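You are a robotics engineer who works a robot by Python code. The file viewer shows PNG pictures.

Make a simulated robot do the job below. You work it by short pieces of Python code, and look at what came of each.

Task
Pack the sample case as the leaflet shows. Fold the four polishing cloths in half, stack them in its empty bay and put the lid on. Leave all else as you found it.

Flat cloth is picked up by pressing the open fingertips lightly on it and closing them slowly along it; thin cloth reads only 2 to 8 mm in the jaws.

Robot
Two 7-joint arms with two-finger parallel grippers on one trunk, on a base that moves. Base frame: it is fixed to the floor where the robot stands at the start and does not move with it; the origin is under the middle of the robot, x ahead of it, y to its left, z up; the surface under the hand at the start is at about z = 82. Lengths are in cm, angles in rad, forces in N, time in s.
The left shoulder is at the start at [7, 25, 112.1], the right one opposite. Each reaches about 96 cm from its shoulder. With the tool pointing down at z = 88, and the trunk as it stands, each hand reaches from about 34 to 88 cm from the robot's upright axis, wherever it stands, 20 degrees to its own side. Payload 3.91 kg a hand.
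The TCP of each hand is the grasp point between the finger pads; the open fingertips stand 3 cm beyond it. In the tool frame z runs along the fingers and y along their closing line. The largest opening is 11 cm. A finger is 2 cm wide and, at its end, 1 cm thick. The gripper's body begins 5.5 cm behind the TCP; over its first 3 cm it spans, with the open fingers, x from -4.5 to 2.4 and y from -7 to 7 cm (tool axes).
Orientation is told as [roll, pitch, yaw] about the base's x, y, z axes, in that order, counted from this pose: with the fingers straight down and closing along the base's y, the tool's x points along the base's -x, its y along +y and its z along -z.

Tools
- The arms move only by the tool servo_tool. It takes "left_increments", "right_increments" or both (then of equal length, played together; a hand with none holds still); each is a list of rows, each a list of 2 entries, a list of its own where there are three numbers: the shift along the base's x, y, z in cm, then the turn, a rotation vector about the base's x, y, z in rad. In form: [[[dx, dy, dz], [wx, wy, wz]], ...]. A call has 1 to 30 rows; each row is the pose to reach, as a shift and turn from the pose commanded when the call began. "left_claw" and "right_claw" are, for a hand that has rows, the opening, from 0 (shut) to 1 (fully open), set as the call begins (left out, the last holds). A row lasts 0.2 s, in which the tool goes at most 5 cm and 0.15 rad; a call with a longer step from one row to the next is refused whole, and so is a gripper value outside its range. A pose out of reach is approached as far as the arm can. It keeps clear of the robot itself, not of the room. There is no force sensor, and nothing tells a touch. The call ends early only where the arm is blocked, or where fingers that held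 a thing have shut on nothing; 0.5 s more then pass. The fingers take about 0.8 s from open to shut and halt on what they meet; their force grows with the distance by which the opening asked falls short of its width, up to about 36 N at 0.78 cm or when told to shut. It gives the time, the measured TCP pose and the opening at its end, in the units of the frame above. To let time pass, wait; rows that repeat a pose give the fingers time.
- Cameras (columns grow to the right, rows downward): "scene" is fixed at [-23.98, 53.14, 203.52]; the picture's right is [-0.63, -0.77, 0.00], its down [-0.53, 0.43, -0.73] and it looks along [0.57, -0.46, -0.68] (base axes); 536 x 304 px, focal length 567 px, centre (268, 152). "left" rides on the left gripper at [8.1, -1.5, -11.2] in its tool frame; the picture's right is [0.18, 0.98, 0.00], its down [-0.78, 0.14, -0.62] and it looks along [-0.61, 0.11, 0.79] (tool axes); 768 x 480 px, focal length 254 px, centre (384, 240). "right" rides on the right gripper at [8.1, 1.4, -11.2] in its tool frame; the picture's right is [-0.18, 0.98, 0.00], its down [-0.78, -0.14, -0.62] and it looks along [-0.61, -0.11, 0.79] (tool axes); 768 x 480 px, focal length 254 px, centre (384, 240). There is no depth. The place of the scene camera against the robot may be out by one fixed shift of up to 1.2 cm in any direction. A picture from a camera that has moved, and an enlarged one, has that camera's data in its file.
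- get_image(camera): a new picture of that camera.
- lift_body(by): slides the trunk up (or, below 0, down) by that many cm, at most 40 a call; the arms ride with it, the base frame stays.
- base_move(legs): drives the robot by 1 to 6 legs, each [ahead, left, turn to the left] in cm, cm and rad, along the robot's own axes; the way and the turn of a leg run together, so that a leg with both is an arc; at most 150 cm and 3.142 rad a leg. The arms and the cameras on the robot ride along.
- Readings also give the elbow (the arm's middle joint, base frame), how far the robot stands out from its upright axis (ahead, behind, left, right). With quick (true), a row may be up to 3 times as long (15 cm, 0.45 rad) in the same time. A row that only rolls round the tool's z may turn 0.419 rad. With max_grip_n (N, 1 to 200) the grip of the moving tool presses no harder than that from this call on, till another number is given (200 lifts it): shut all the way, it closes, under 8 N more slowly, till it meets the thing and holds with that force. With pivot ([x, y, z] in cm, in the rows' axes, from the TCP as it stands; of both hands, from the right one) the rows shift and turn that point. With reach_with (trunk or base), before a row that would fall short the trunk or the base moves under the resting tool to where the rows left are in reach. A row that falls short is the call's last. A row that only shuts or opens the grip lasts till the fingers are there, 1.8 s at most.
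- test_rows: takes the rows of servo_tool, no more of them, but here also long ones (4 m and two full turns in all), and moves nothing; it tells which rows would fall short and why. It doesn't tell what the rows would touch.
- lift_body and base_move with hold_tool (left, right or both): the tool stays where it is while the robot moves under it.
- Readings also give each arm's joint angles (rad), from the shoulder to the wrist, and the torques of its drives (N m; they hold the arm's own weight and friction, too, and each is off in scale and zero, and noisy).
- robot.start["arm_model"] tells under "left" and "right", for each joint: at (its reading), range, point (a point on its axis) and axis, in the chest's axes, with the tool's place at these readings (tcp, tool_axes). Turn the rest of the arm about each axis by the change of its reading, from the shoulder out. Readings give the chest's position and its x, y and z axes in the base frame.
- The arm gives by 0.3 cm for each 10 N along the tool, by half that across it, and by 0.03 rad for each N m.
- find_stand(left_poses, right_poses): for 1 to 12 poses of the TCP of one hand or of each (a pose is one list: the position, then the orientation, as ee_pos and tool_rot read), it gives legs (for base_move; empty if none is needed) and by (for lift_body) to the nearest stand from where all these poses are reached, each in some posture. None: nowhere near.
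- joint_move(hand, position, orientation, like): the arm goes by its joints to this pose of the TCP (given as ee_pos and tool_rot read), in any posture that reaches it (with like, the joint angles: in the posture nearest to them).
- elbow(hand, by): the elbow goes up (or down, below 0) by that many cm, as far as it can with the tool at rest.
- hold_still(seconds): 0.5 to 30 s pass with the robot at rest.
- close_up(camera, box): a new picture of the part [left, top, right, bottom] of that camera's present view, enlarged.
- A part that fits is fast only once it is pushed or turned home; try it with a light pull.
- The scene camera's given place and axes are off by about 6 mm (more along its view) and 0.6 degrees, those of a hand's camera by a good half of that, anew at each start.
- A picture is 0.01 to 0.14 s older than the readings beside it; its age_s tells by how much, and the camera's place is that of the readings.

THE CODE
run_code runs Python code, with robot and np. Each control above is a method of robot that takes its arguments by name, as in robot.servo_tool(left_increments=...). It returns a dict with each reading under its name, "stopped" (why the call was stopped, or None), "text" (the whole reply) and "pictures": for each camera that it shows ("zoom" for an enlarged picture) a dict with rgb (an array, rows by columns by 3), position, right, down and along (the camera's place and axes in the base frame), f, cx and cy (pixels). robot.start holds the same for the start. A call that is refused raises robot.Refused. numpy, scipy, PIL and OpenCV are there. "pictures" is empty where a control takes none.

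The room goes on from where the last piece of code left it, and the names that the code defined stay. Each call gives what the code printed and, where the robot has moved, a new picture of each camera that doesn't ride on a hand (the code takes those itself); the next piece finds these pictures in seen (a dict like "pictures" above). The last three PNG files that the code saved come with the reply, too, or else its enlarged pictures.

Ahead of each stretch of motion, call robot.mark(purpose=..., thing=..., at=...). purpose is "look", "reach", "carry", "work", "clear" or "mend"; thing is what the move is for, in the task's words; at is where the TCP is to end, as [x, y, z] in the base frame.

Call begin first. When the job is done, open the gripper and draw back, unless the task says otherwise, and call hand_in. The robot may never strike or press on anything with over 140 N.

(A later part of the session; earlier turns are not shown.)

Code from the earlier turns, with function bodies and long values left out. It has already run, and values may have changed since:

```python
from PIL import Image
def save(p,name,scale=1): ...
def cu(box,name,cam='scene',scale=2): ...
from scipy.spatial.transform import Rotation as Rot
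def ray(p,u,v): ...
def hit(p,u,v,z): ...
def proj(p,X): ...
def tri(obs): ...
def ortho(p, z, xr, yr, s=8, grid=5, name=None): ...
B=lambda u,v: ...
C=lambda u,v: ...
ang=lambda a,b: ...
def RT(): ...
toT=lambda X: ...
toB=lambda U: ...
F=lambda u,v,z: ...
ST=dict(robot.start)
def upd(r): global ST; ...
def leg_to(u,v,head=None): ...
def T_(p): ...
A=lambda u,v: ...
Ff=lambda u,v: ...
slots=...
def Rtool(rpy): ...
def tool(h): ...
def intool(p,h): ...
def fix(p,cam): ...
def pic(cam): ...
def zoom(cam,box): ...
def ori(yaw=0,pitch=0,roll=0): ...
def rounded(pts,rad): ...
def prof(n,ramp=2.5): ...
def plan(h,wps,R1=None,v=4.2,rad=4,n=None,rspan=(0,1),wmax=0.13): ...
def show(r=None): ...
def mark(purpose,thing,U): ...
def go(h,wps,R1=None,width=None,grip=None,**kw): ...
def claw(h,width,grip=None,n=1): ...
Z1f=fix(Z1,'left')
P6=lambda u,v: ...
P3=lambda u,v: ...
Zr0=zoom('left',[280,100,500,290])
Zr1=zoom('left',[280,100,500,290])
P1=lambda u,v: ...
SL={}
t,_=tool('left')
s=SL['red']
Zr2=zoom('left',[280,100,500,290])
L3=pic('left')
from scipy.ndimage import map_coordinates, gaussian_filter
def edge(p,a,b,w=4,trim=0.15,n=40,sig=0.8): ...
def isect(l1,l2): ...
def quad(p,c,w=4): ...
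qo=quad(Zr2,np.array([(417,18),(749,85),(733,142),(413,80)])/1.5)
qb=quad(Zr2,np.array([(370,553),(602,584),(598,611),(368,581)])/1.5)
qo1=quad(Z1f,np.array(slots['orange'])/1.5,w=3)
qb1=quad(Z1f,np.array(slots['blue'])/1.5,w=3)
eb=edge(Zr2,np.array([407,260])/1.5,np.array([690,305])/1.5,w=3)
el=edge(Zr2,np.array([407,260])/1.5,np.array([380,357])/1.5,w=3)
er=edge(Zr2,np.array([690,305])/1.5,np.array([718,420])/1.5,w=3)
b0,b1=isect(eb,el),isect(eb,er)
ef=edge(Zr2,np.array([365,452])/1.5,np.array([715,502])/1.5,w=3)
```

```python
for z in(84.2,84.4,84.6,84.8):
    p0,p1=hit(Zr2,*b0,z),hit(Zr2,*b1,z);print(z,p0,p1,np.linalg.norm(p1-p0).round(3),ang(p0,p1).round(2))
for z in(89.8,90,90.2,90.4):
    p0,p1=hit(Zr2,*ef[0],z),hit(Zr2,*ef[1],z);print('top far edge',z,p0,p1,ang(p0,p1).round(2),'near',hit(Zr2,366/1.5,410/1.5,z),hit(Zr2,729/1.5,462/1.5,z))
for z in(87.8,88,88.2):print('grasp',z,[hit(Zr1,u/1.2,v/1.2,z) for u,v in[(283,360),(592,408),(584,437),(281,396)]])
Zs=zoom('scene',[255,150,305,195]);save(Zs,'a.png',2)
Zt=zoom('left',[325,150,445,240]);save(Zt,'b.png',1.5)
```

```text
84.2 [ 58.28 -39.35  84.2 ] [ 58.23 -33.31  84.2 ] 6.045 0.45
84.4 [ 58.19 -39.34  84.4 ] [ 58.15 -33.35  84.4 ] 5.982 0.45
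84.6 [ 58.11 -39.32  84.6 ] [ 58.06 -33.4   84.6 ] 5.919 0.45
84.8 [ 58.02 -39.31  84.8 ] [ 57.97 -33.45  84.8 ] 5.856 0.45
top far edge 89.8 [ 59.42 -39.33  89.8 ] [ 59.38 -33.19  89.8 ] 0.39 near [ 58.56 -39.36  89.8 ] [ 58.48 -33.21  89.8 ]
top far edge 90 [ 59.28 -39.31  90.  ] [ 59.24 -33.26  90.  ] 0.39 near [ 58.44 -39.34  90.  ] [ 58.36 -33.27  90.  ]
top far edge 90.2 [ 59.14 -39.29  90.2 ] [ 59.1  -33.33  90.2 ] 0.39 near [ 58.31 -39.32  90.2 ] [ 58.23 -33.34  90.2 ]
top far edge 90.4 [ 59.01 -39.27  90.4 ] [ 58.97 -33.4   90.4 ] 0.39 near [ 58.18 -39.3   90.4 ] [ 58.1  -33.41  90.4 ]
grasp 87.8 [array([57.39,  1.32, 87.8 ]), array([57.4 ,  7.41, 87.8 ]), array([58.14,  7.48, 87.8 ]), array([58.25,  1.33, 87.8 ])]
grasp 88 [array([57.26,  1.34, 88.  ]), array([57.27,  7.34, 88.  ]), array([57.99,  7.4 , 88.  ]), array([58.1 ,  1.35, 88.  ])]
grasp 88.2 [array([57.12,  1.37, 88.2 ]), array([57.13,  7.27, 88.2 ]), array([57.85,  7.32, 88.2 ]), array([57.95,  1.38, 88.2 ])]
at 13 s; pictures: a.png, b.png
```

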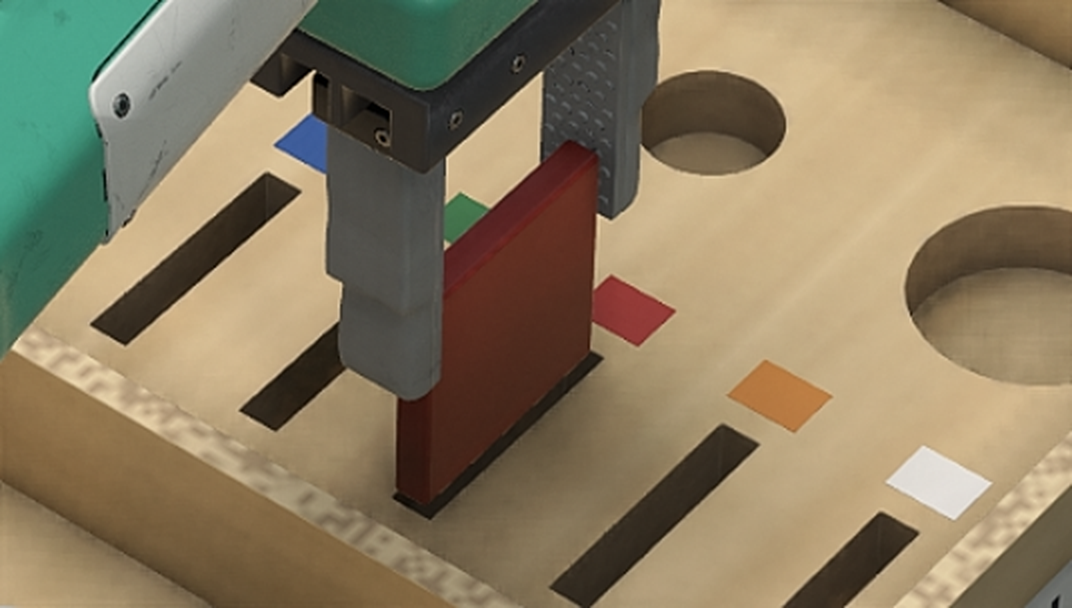

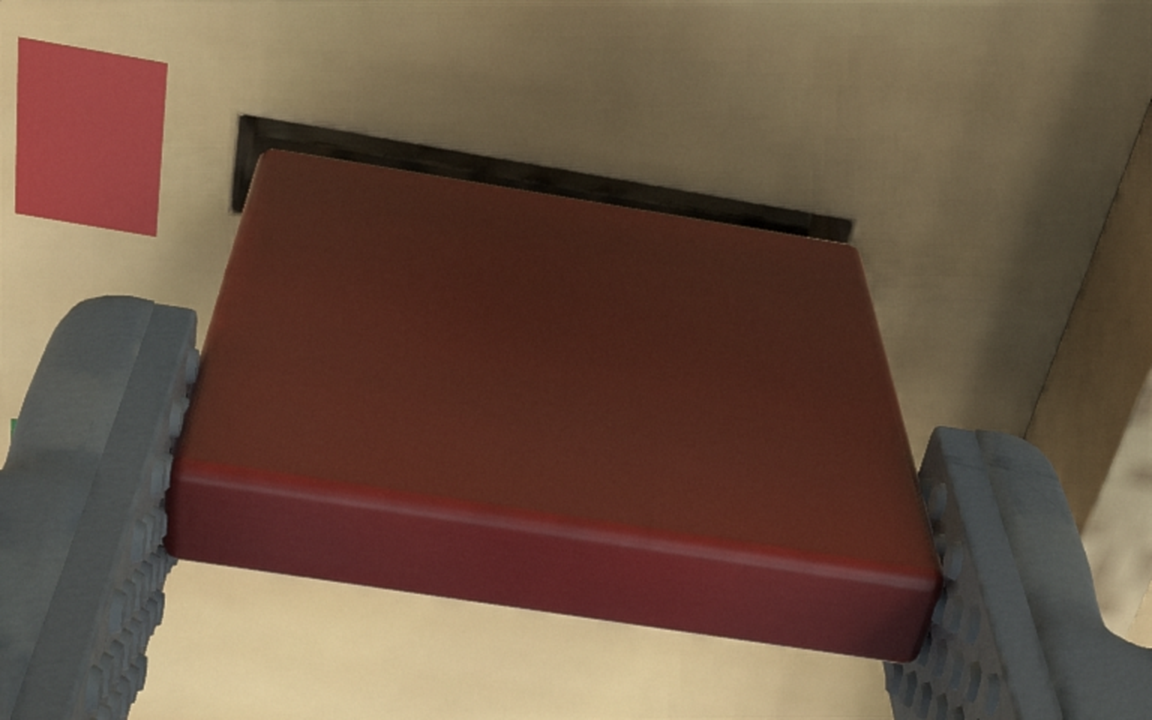

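```python
def hitu(p,u,v,U,ax=0):
    o,d=ray(p,u,v);return o+d*(U-o[ax])/d[ax]
print('slot floor',hitu(Zr2,425/1.5,62/1.5,54.82),hitu(Zr2,716/1.5,113/1.5,54.82))
def rel(h,rows,width=None,grip=None):
    a={h+'_increments':[[toB(r[:3]).tolist(),toB(r[3:6] if len(r)>3 else [0,0,0]).tolist()] for r in rows]}
    if width is not None:a[h+'_claw']=width/11
    if grip is not None:a['max_grip_n']=grip
    r=upd(robot.servo_tool(**a));show()
    if r['stopped']:print(r['text'])
    return r
c=[-0.05,-0.14];w=[0,0,-0.006]
rel('left',[c+[0]+w,c+[-0.2]+w,c+[-0.6]+w,c+[-1.1]+w,c+[-1.6]+w])
Zt=zoom('left',[325,150,445,240]);save(Zt,'b.png',1.2)
Zs=zoom('scene',[255,150,305,195]);save(Zs,'a.png',2)
```

```text
slot floor [ 54.82 -39.49  82.7 ] [ 54.82 -33.44  82.17]
left [ 58.38 -36.58  90.43] rpy [0.005, -0.005, -0.007] w 5.9 elbow [ 52.28  -0.   108.1 ] | right [ 51.24 -80.56  99.9 ] rpy [-0.002, 0.005, -0.004] w 11.0 elbow [  24.39 -105.65  113.39] | clock 14.1 stopped None
at 14 s; pictures: scene, b.png, a.png
```

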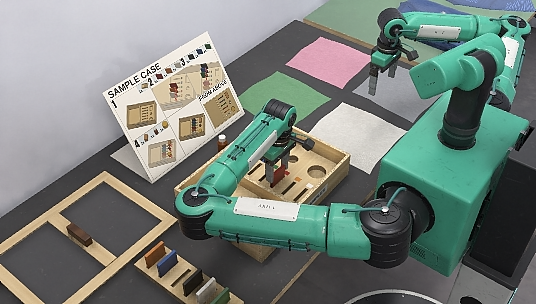

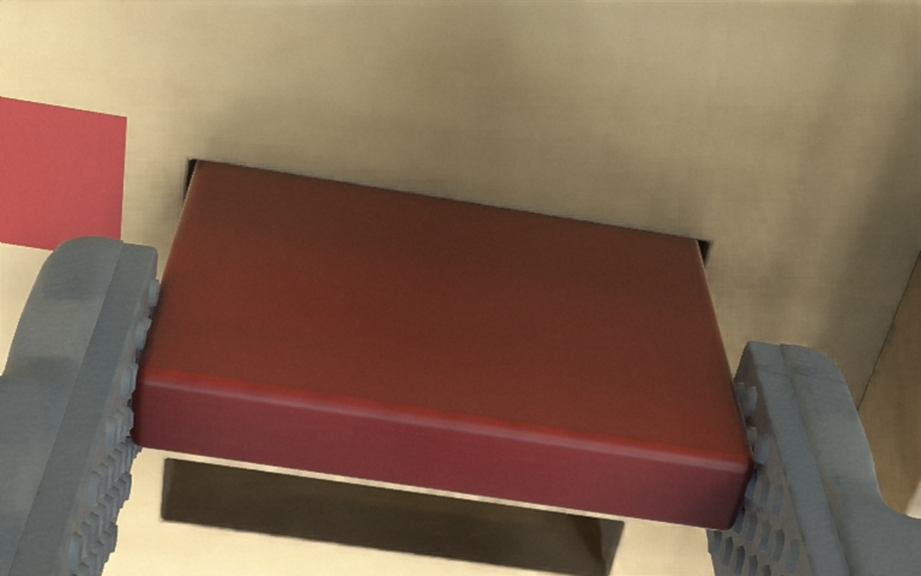

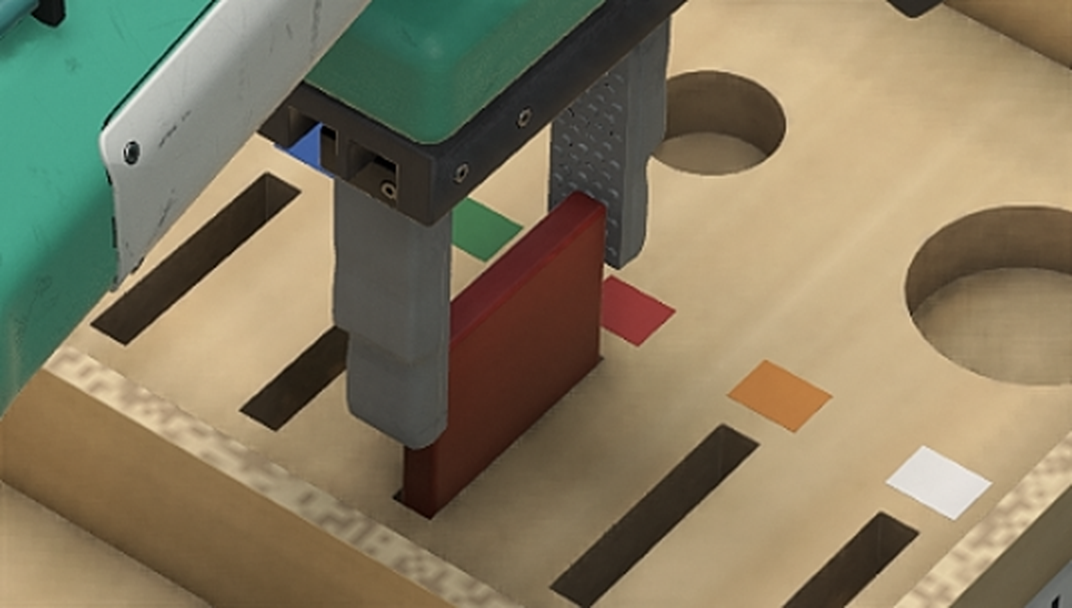

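```python
mark('work','red sample tile',tool('left')[0]+[0,0,-0.6])
rel('left',[[0.03,0,-0.3],[0.03,0,-0.6]])
Zt2=zoom('left',[325,150,445,240]);save(Zt2,'b.png',1.2)
Zs2=zoom('scene',[255,150,305,195]);save(Zs2,'a.png',2);print(ST['left_joint torques'])
```

```text
left [ 58.42 -36.59  89.77] rpy [0.007, -0.002, -0.005] w 5.9 elbow [ 52.28  -0.   107.8 ] | right [ 51.22 -80.56  99.91] rpy [-0.002, 0.005, -0.004] w 11.0 elbow [  24.39 -105.65  113.39] | clock 14.8 stopped None
[22.11, 1.57, 10.06, 1.41, -0.17, -0.08, -0.11]
at 15 s; pictures: scene, b.png, a.png
```

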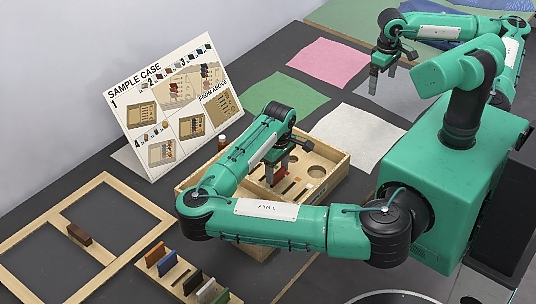

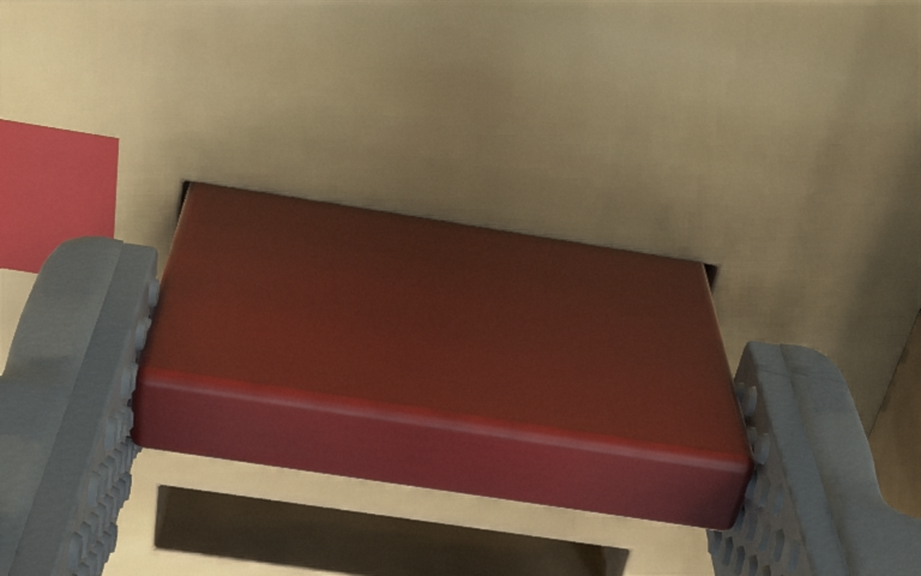

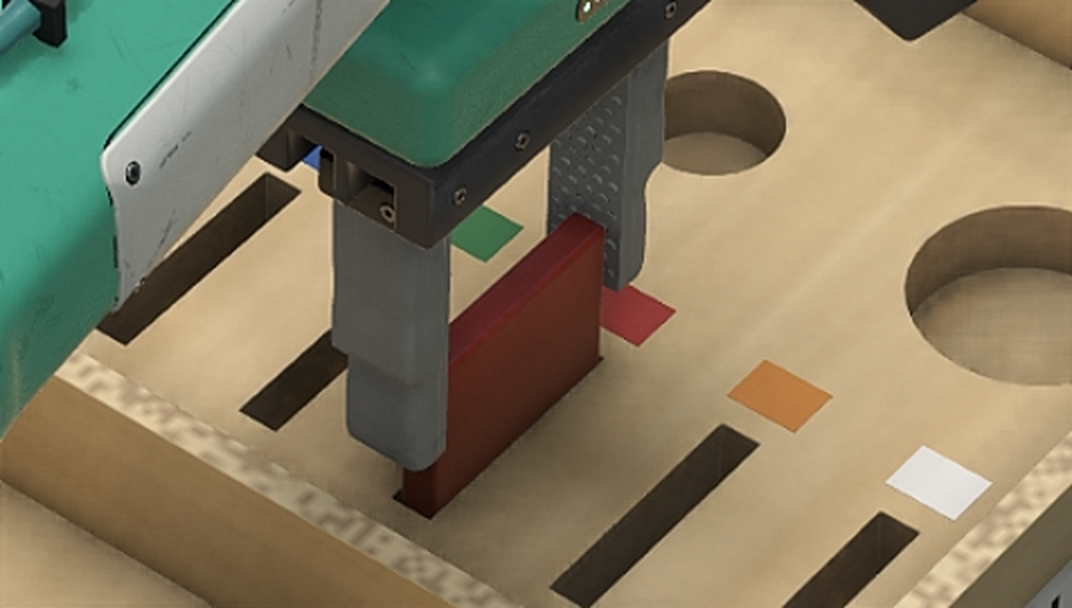

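```python
rel('left',[[0,0,-0.35],[0,0,-0.35]])
Zt3=zoom('left',[325,150,445,240]);save(Zt3,'b.png',1.2)
Zs3=zoom('scene',[255,150,305,195]);save(Zs3,'a.png',2);print(ST['left_joint torques'])
mark('clear','red sample tile',tool('left')[0])
claw('left',7.4)
Zs4=zoom('scene',[255,150,305,195]);save(Zs4,'c.png',2)
```

```text
left [ 58.41 -36.56  89.75] rpy [0.002, -0.003, -0.005] w 5.9 elbow [ 52.2    0.14 107.69] | right [ 51.2  -80.56  99.91] rpy [-0.002, 0.005, -0.004] w 11.0 elbow [  24.39 -105.65  113.39] | clock 15.5 stopped None
[19.61, 0.96, 7.81, 1.13, -0.19, -0.01, -0.11]
left [ 58.45 -36.57  89.49] rpy [0.004, -0.002, -0.005] w 7.41 elbow [ 52.2    0.13 107.61] | right [ 51.21 -80.56  99.92] rpy [-0.002, 0.005, -0.004] w 11.0 elbow [  24.39 -105.65  113.39] | clock 16.2 stopped None
at 16 s; pictures: scene, b.png, a.png, c.png
```

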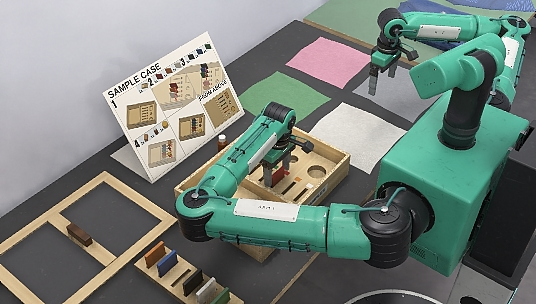

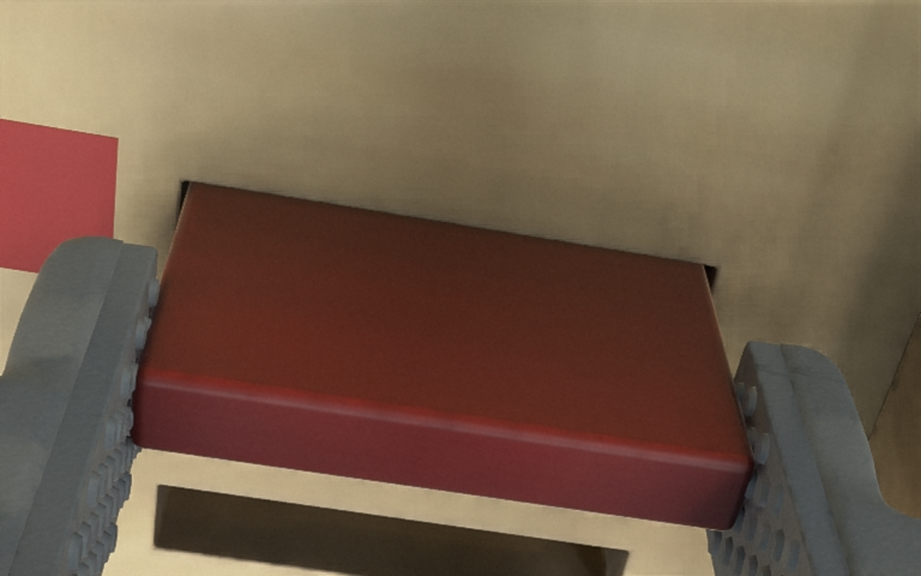

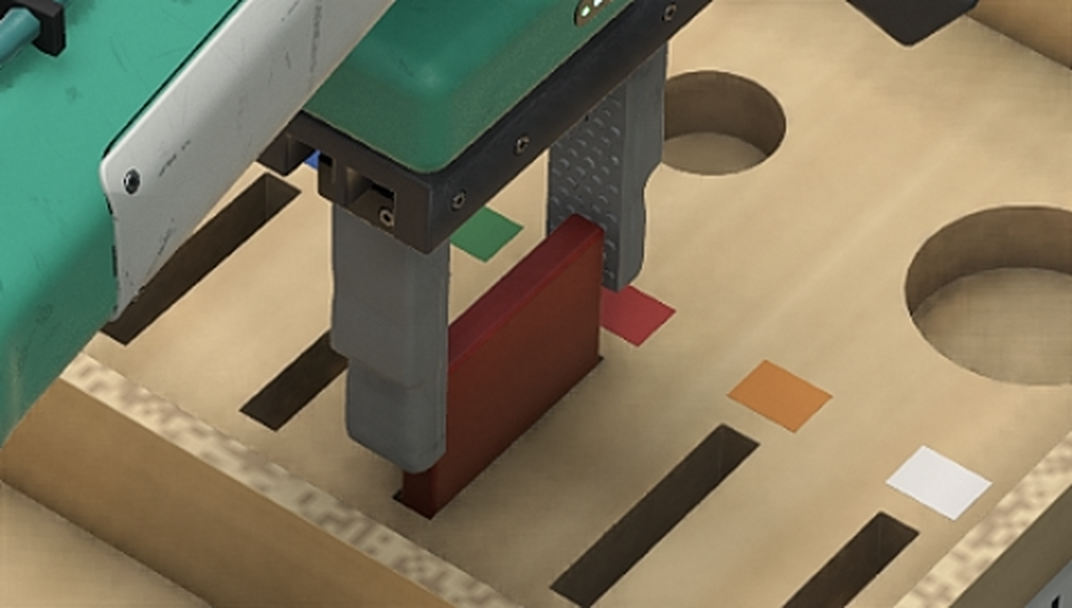

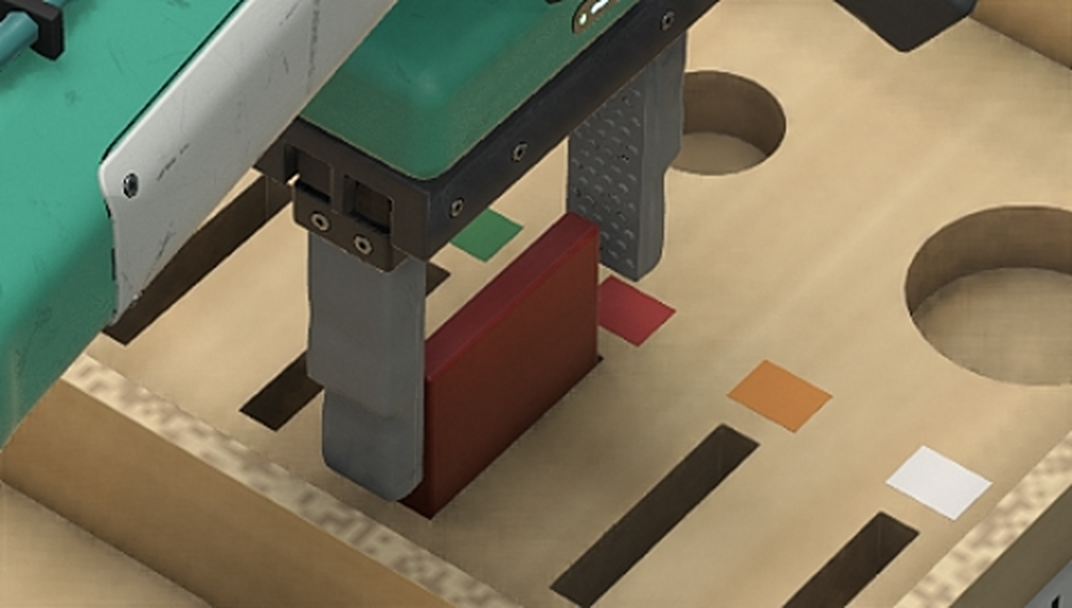

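```python
RACK=dict(green=44.1,white=48.6,black=53.1,red=57.6,blue=62.1,orange=66.6);RV=4.3;GZ=88.4
def to_tile(n):
    t,_=tool('left');g=[RACK[n],RV,GZ]
    mark('reach',n+' sample tile',g)
    go('left',[[t[0],t[1],96],[g[0],g[1],96],g],ori(),width=7.6,rad=[3.5,4.5])
    z=zoom('left',[280,100,500,290]);save(z,'a.png',1.2);return z
Zo0=to_tile('orange')
```

```text
left [66.55  4.33 88.41] rpy [-0.002, -0.002, 0.003] w 7.71 elbow [ 32.56  19.84 109.4 ] | right [ 51.22 -80.46  99.95] rpy [-0.002, 0.005, -0.004] w 11.0 elbow [  24.36 -105.64  113.3 ] | clock 20.2 stopped None
at 20 s; pictures: scene, a.png
```

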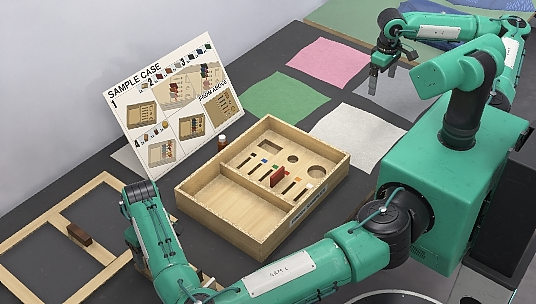

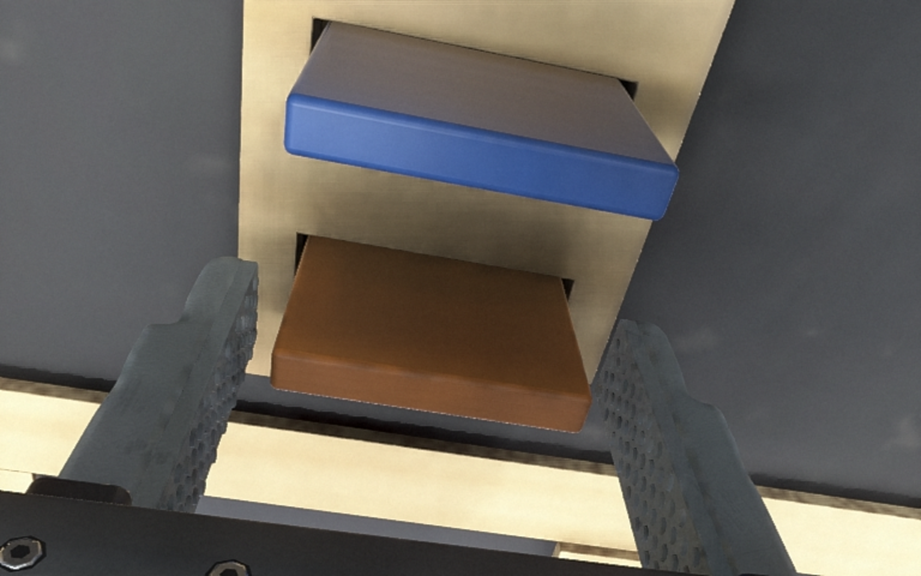

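```python
def plan(h,wps,R1=None,v=4.4,rad=4,n=None,rspan=(0,1),wmax=0.13,v0=1.6,v1=1.2,k0=0.6,k1=0.6,start=None):
    t,R0=tool(h) if start is None else start
    P,_=rounded([t]+list(wps),rad);s=np.r_[0,np.cumsum(np.linalg.norm(np.diff(P,axis=0),axis=1))];Ltot=max(s[-1],1e-6)
    rv=np.zeros(3) if R1 is None else Rot.from_matrix(R1@R0.T).as_rotvec()
    def g(f):
        x=np.clip((f-rspan[0])/(rspan[1]-rspan[0]),0,1);return 0.5*x+0.5*(3*x*x-2*x**3)
    ss=np.linspace(0,Ltot,600);vv=np.minimum(v,np.minimum(v0+k0*ss,v1+k1*(Ltot-ss)))
    dg=np.gradient(g(ss/Ltot),ss)*np.linalg.norm(rv);vv=np.minimum(vv,wmax/np.maximum(dg,1e-9))
    tt=np.r_[0,np.cumsum(np.diff(ss)/(0.5*(vv[1:]+vv[:-1])))]
    if n is None:n=max(1,int(np.ceil(tt[-1]-1e-6)))
    f=np.interp(np.arange(1,n+1)/n*tt[-1],tt,ss)/Ltot
    X=np.stack([np.interp(f*Ltot,s,P[:,i]) for i in range(3)],1)
    return [[toB(x-t).tolist(),toB(rv*g(a)).tolist()] for x,a in zip(X,f)]
SLOT={n:54.28+4.2*(i-1) for i,n in enumerate(['white','orange','red','green','blue','black'])};SV=-36.55
def carry_tile(n,hz=91.6):
    claw('left',0,grip=30)
    z1=zoom('left',[280,100,500,290])
    t,_=tool('left');s=[SLOT[n]-0.05,SV]
    mark('carry',n+' sample tile',s+[88.4])
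    go('left',[[t[0],t[1],99.3],s+[99.3],s+[hz]],ori(-0.002),rad=[5,5],v0=0.55,k0=0.45)
    z2=zoom('left',[280,100,500,290]);save(z2,'a.png',1.5);return z1,z2
Zo1,Zo2=carry_tile('orange',92)
```

```text
left [66.54  4.28 88.42] rpy [-0.002, 0.0, 0.002] w 5.92 elbow [ 32.65  19.8  109.4 ] | right [ 51.22 -80.47  99.95] rpy [-0.002, 0.005, -0.004] w 11.0 elbow [  24.36 -105.64  113.3 ] | clock 21.2 stopped None
left [ 54.33 -36.54  91.96] rpy [0.005, 0.005, -0.008] w 5.92 elbow [ 52.2    0.53 109.29] | right [ 51.23 -80.58  99.9 ] rpy [-0.002, 0.005, -0.004] w 11.0 elbow [  24.48 -105.66  113.09] | clock 25.7 stopped None
at 26 s; pictures: scene, a.png
```

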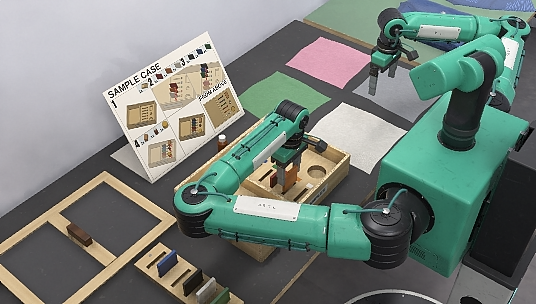

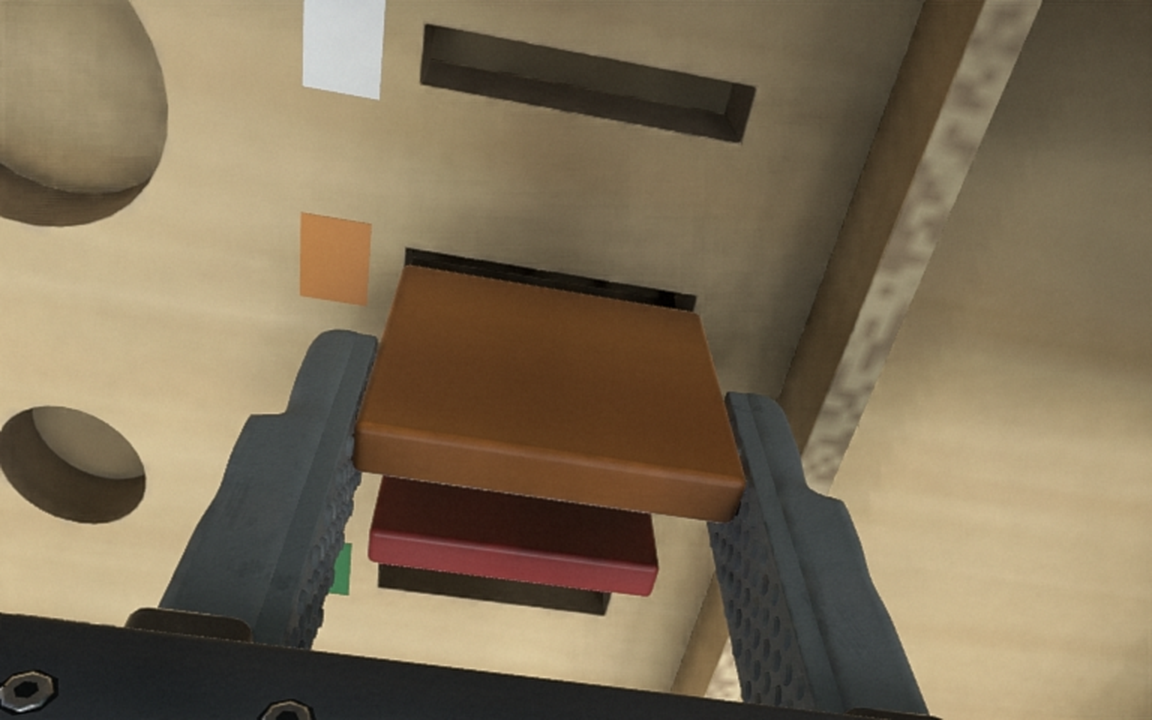

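```python
def solvez(p,a,b,W):
    f=lambda z:np.linalg.norm(hit(p,*a,z)-hit(p,*b,z))-W
    from scipy.optimize import brentq
    z=brentq(f,75,p['position'][2]-2);return hit(p,*a,z),hit(p,*b,z)
def tile_meas(Z,b0,b1,t0,t1,s0,s1,sc=1.5):
    b0,b1,t0,t1,s0,s1=[np.array(x,float)/sc for x in(b0,b1,t0,t1,s0,s1)]
    eb=edge(Z,b0,b1,w=2.5);el=edge(Z,b0,b0+0.6*(t0-b0),w=3);er=edge(Z,b1,b1+0.6*(t1-b1),w=3)
    B0,B1=solvez(Z,isect(eb,el),isect(eb,er),5.97)
    T0,T1=solvez(Z,isect((t0,t1),el),isect((t0,t1),er),5.97)
    es=edge(Z,s0,s1,w=2.5);sa=isect(es,(s0,s0+[-0.3,5]));sb=isect(es,(s1,s1+[-1,5]))
    S0,S1=hit(Z,*sa,84.2),hit(Z,*sb,84.2)
    print('tile bottom near edge',(B0+B1)/2,'ang',ang(B0,B1).round(2),'top near edge',(T0+T1)/2,'slot near edge',(S0+S1)/2,'len',np.linalg.norm(S1-S0).round(2),'ang',ang(S0,S1).round(2))
    d=(S0+S1)/2-(B0+B1)/2+[0.13,0,0];print('correction',d,'yaw',np.radians(ang(S0,S1)-ang(B0,B1)).round(4));return d,np.radians(ang(S0,S1)-ang(B0,B1))
d,dy=tile_meas(Zo2,(403,264),(699,312),(358,421),(745,480),(406,248),(697,296))
tile_meas(Zr2,(407,260),(690,305),(366,410),(729,462),(399,243),(688,293))
qw=quad(Zo2,np.array([(425,24),(756,87),(741,142),(420,82)])/1.5);P=np.array([hit(Zo2,*x,84.2) for x in qw]);print(P)
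Zw=zoom('left',[335,100,440,150]);im=np.clip((np.asarray(Zw['rgb']).astype(float)-30)*2.5,0,255);Image.fromarray(im.astype(np.uint8)).resize((1152,720)).save('b.png')
save(Zo1,'c.png',1.5)
```

```text
tile bottom near edge [ 53.75 -36.48  85.12] ang -0.14 top near edge [ 53.7  -36.47  91.2 ] slot near edge [ 53.79 -36.46  84.2 ] len 6.19 ang 0.03
correction [ 0.16  0.02 -0.92] yaw 0.0029
tile bottom near edge [ 58.14 -36.35  84.47] ang 0.45 top near edge [ 58.24 -36.32  90.24] slot near edge [ 57.99 -36.48  84.2 ] len 6.15 ang 0.02
correction [-0.02 -0.13 -0.27] yaw -0.0075
[[ 49.57 -39.54  84.2 ]
 [ 49.57 -33.35  84.2 ]
 [ 50.62 -33.35  84.2 ]
 [ 50.61 -39.57  84.2 ]]
at 26 s; pictures: b.png, c.png
```

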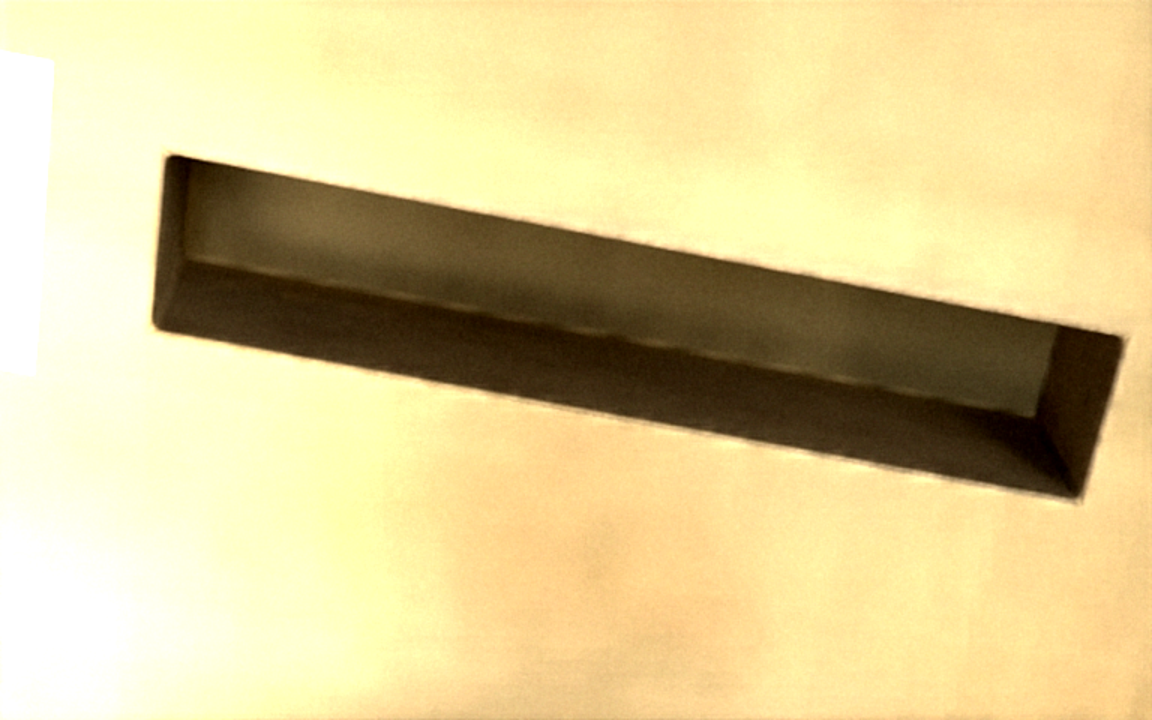

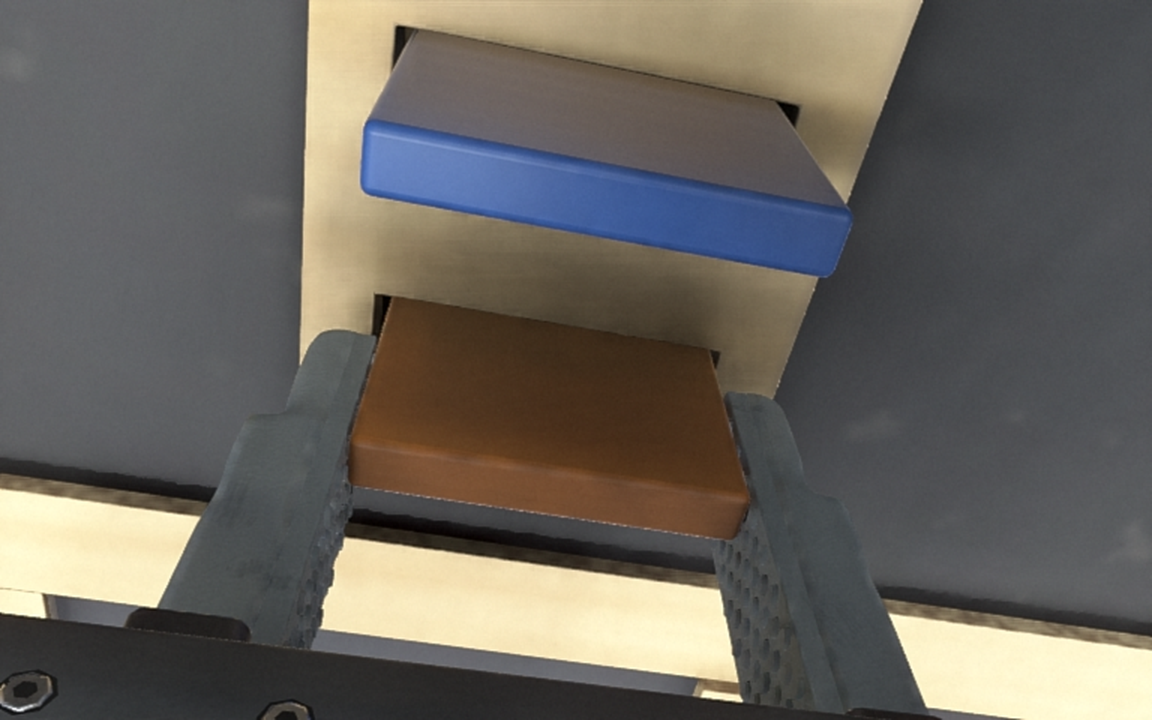

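```python
print('slot top',solvez(Zw,(152/1.5,326/1.5),(1082/1.5,502/1.5),6.2),'floor',solvez(Zw,(186/1.5,258/1.5),(1036/1.5,417/1.5),6.2),hitu(Zw,186/1.5,258/1.5,50.61),hitu(Zw,1036/1.5,417/1.5,50.61))
ef=edge(Zo2,np.array([368,560])/1.5,np.array([650,596])/1.5,w=2.5)
print('red top',solvez(Zo2,(371/1.5,531/1.5),(659/1.5,566/1.5),6.0))
def insert(n,d,dy,extra=0.3):
    gap=-d[2];c=[d[0],d[1]];w=[0,0,dy];D=gap+2.0+extra
    mark('work',n+' sample tile',tool('left')[0]+[d[0],d[1],-D])
    zs=[0.45*gap if gap>0.6 else 0,gap-0.1,gap+0.35,gap+0.9,gap+1.5,gap+2.0,D]
    rel('left',[c+[-z]+w for z in zs])
    z=zoom('left',[280,100,500,290]);save(z,'a.png',1.2)
    zs=zoom('scene',[245,145,320,205]);save(zs,'b.png',2);print(ST['left_joint torques']);return z,zs
_=insert('orange',d,dy,0.45)
```

```text
slot top (array([ 50.58, -39.55,  84.21]), array([ 50.61, -33.35,  84.21])) floor (array([ 50.63, -39.53,  82.04]), array([ 50.63, -33.33,  82.04])) [ 50.61 -39.53  82.13] [ 50.61 -33.35  82.12]
red top (array([ 58.31, -39.46,  87.96]), array([ 58.22, -33.46,  87.96]))
left [ 54.49 -36.45  88.85] rpy [-0.002, 0.0, -0.006] w 5.92 elbow [ 52.01   0.68 107.51] | right [ 51.19 -80.57  99.94] rpy [-0.002, 0.003, -0.004] w 11.0 elbow [  24.48 -105.66  113.09] | clock 27.4 stopped None
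[18.55, 1.16, 7.67, 1.17, 0.15, -0.03, -0.15]
at 27 s; pictures: scene, a.png, b.png
```

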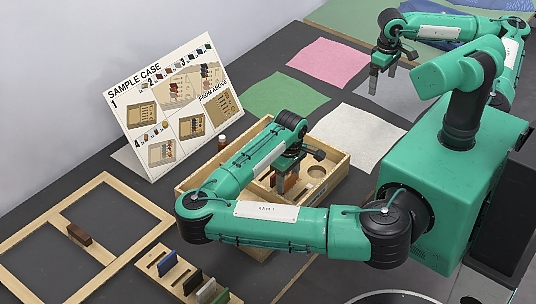

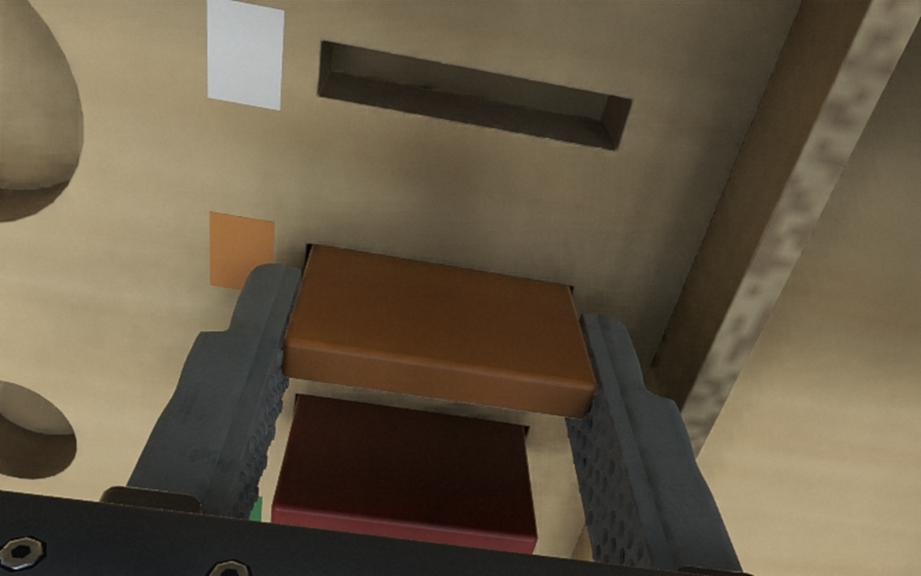

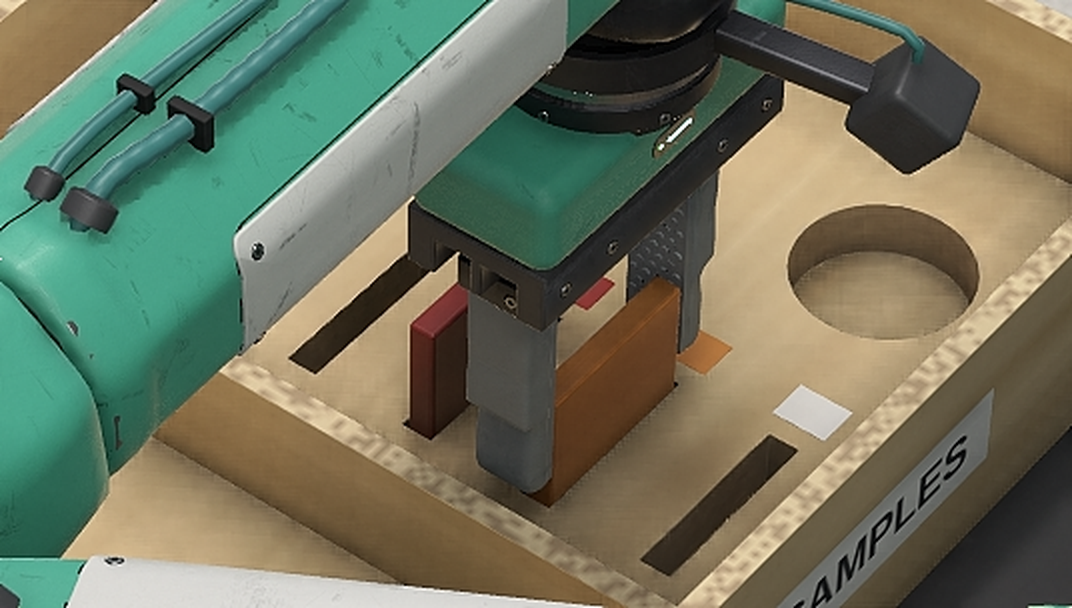

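```python
def release(n,w=7.4):
    mark('clear',n,tool('left')[0]);claw('left',w)
release('orange sample tile')
Zw0=to_tile('white')
```

```text
left [ 54.36 -36.46  88.53] rpy [0.0, 0.002, -0.006] w 7.41 elbow [ 51.93   0.69 107.3 ] | right [ 51.24 -80.59  99.89] rpy [-0.002, 0.005, -0.004] w 11.0 elbow [  24.48 -105.66  113.09] | clock 28.0 stopped None
left [48.65  4.27 88.43] rpy [0.002, -0.002, 0.001] w 7.73 elbow [ 17.09  23.53 112.2 ] | right [ 51.22 -80.46  99.94] rpy [-0.002, 0.005, -0.004] w 11.0 elbow [  24.47 -105.56  113.3 ] | clock 31.9 stopped None
at 32 s; pictures: scene, a.png
```

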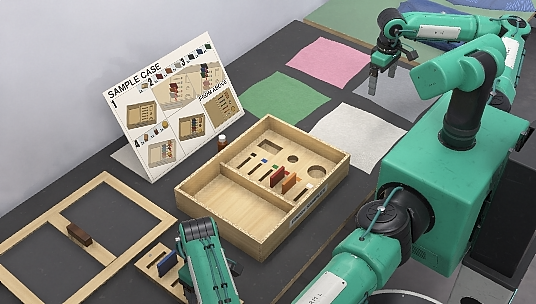

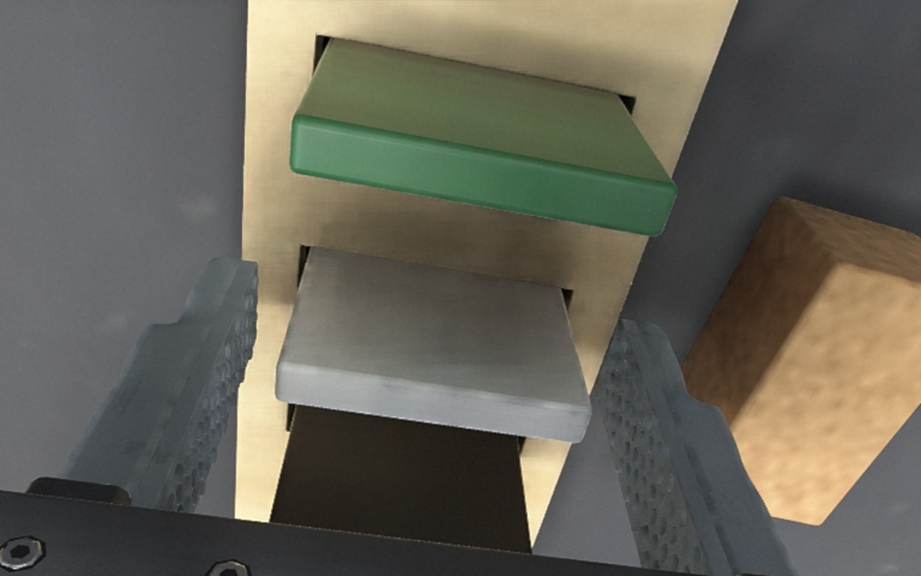

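```python
Lw=pic('left');Lwz=zoom('left',[440,120,720,295])
def carry_tile(n,hz=91.6):
    claw('left',0,grip=30)
    z1=zoom('left',[280,100,500,290])
    t,_=tool('left');s=[SLOT[n],SV+0.03]
    mark('carry',n+' sample tile',s+[88.4])
    go('left',[[t[0],t[1],99.0],s+[99.0],s+[hz]],ori(-0.002),rad=[4.5,4.5],v0=0.35,k0=0.42)
    z2=zoom('left',[280,100,500,290]);save(z2,'a.png',1.5);return z1,z2
Zw1,Zw2=carry_tile('white',91.6)
```

```text
left [48.7   4.23 88.47] rpy [0.002, 0.002, 0.001] w 5.92 elbow [ 17.19  23.51 112.1 ] | right [ 51.22 -80.49  99.94] rpy [-0.002, 0.005, -0.004] w 11.0 elbow [  24.47 -105.56  113.3 ] | clock 33.2 stopped None
left [ 50.05 -36.4   91.54] rpy [0.002, -0.002, 0.003] w 5.92 elbow [ 52.12   0.67 109.29] | right [ 51.23 -80.57  99.91] rpy [-0.0, 0.006, -0.004] w 11.0 elbow [  24.48 -105.69  113.1 ] | clock 37.8 stopped None
at 38 s; pictures: scene, a.png
```

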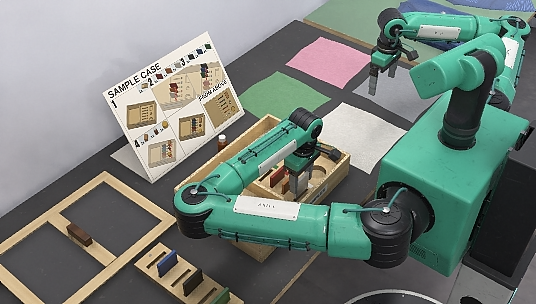

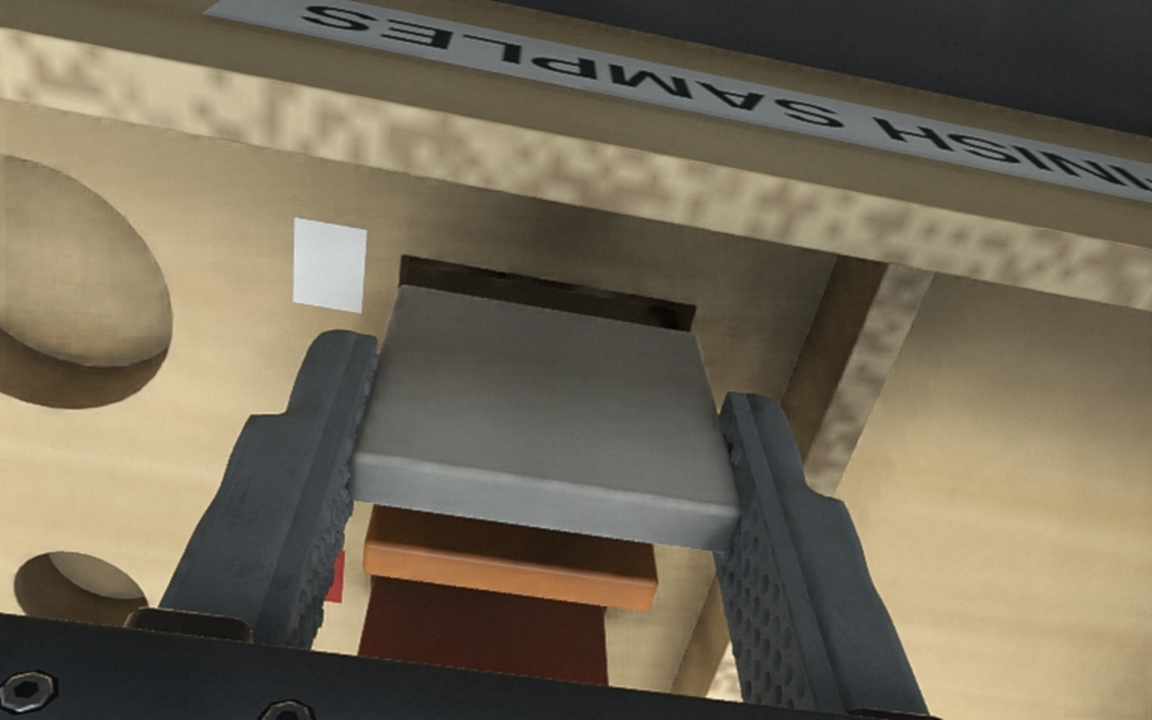

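```python
d,dy=tile_meas(Zw2,(399,284),(696,333),(354,454),(741,509),(401,255),(697,305))
assert np.abs(d[:2]).max()<0.5
_=insert('white',d,dy,0.45)
```

```text
tile bottom near edge [ 49.85 -36.41  84.95] ang 0.17 top near edge [ 49.62 -36.37  91.32] slot near edge [ 49.56 -36.43  84.2 ] len 6.19 ang 0.12
correction [-0.15 -0.02 -0.75] yaw -0.0007
left [ 50.   -36.46  88.5 ] rpy [0.002, -0.005, 0.001] w 5.92 elbow [ 51.99   0.59 107.48] | right [ 51.24 -80.59  99.91] rpy [-0.0, 0.006, -0.004] w 11.0 elbow [  24.48 -105.69  113.1 ] | clock 39.5 stopped None
[17.49, 1.63, 8.35, 3.02, 0.42, 0.21, -0.12]
at 40 s; pictures: scene, a.png, b.png
```

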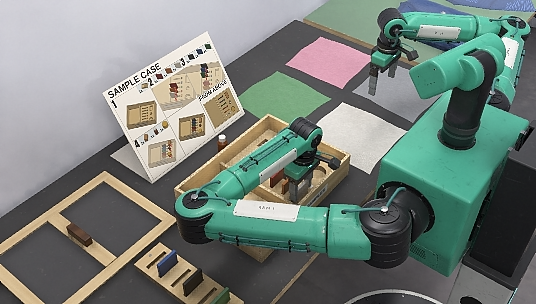

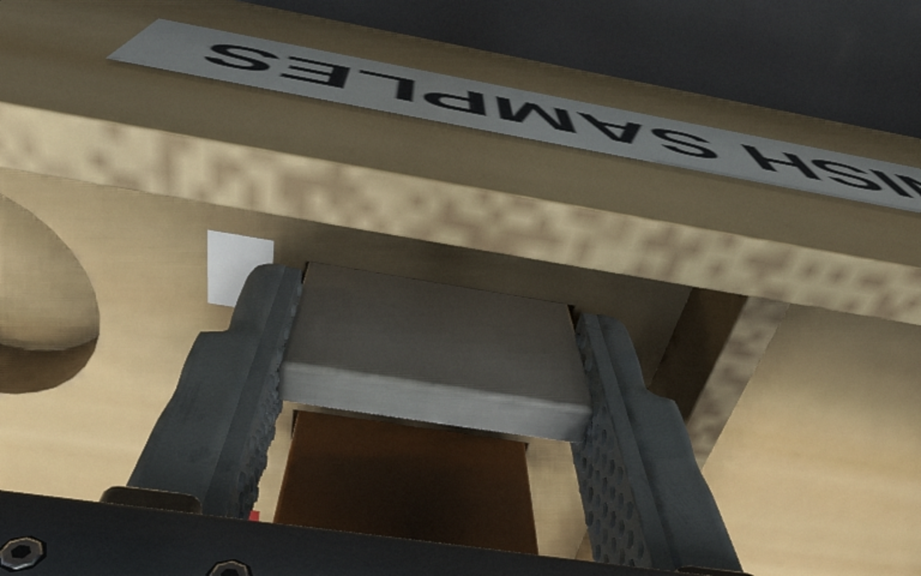

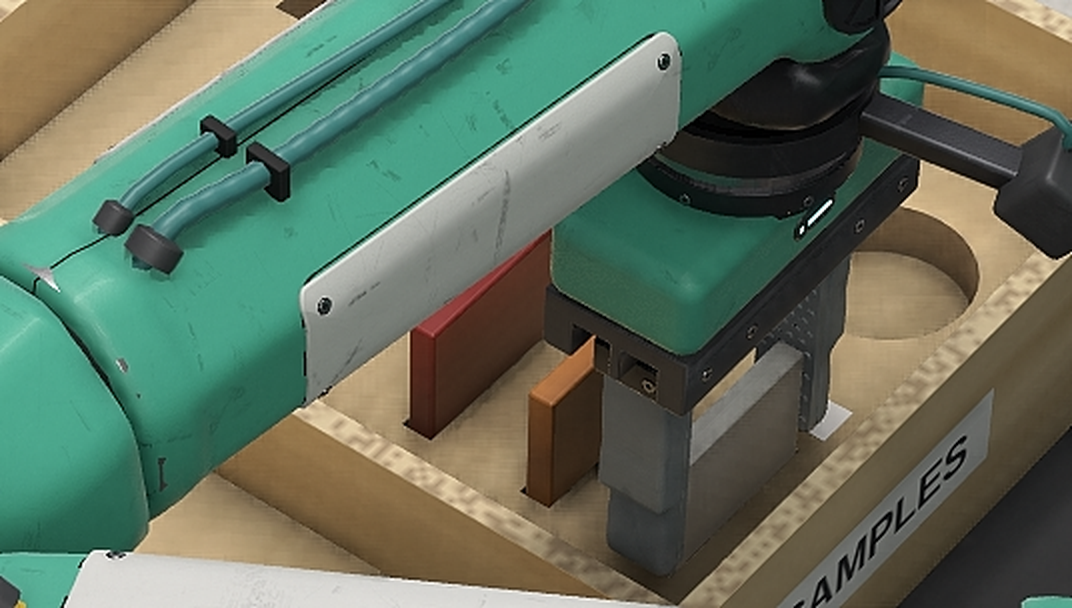

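```python
release('white sample tile')
Zk0=to_tile('black');save(Zk0,'b.png',1.0)
assert abs(tool('left')[0][2]-GZ)<0.3
Zk1,Zk2=carry_tile('black',91.6);Lk=pic('left');save(Lk,'l.png')
```

```text
left [ 49.83 -36.47  88.38] rpy [0.002, -0.004, 0.001] w 7.41 elbow [ 52.     0.58 107.39] | right [ 51.22 -80.58  99.91] rpy [-0.0, 0.006, -0.004] w 11.0 elbow [  24.48 -105.69  113.1 ] | clock 40.1 stopped None
left [53.12  4.27 88.42] rpy [0.0, 0.0, 0.001] w 7.41 elbow [ 21.19  23.09 111.31] | right [ 51.24 -80.45  99.96] rpy [-0.002, 0.006, -0.004] w 11.0 elbow [  24.46 -105.64  113.5 ] | clock 44.0 stopped None
left [53.19  4.25 88.45] rpy [-0.0, 0.002, 0.001] w 5.92 elbow [ 21.33  23.19 111.29] | right [ 51.23 -80.47  99.96] rpy [-0.002, 0.006, -0.004] w 11.0 elbow [  24.46 -105.64  113.5 ] | clock 45.5 stopped None
left [ 71.05 -36.52  91.55] rpy [-0.004, 0.002, -0.007] w 5.92 elbow [ 53.76  -3.4  109.41] | right [ 51.23 -80.56  99.92] rpy [-0.002, 0.006, -0.004] w 11.0 elbow [  24.37 -105.64  113.32] | clock 50.3 stopped None
at 50 s; pictures: scene, b.png, a.png, l.png
```

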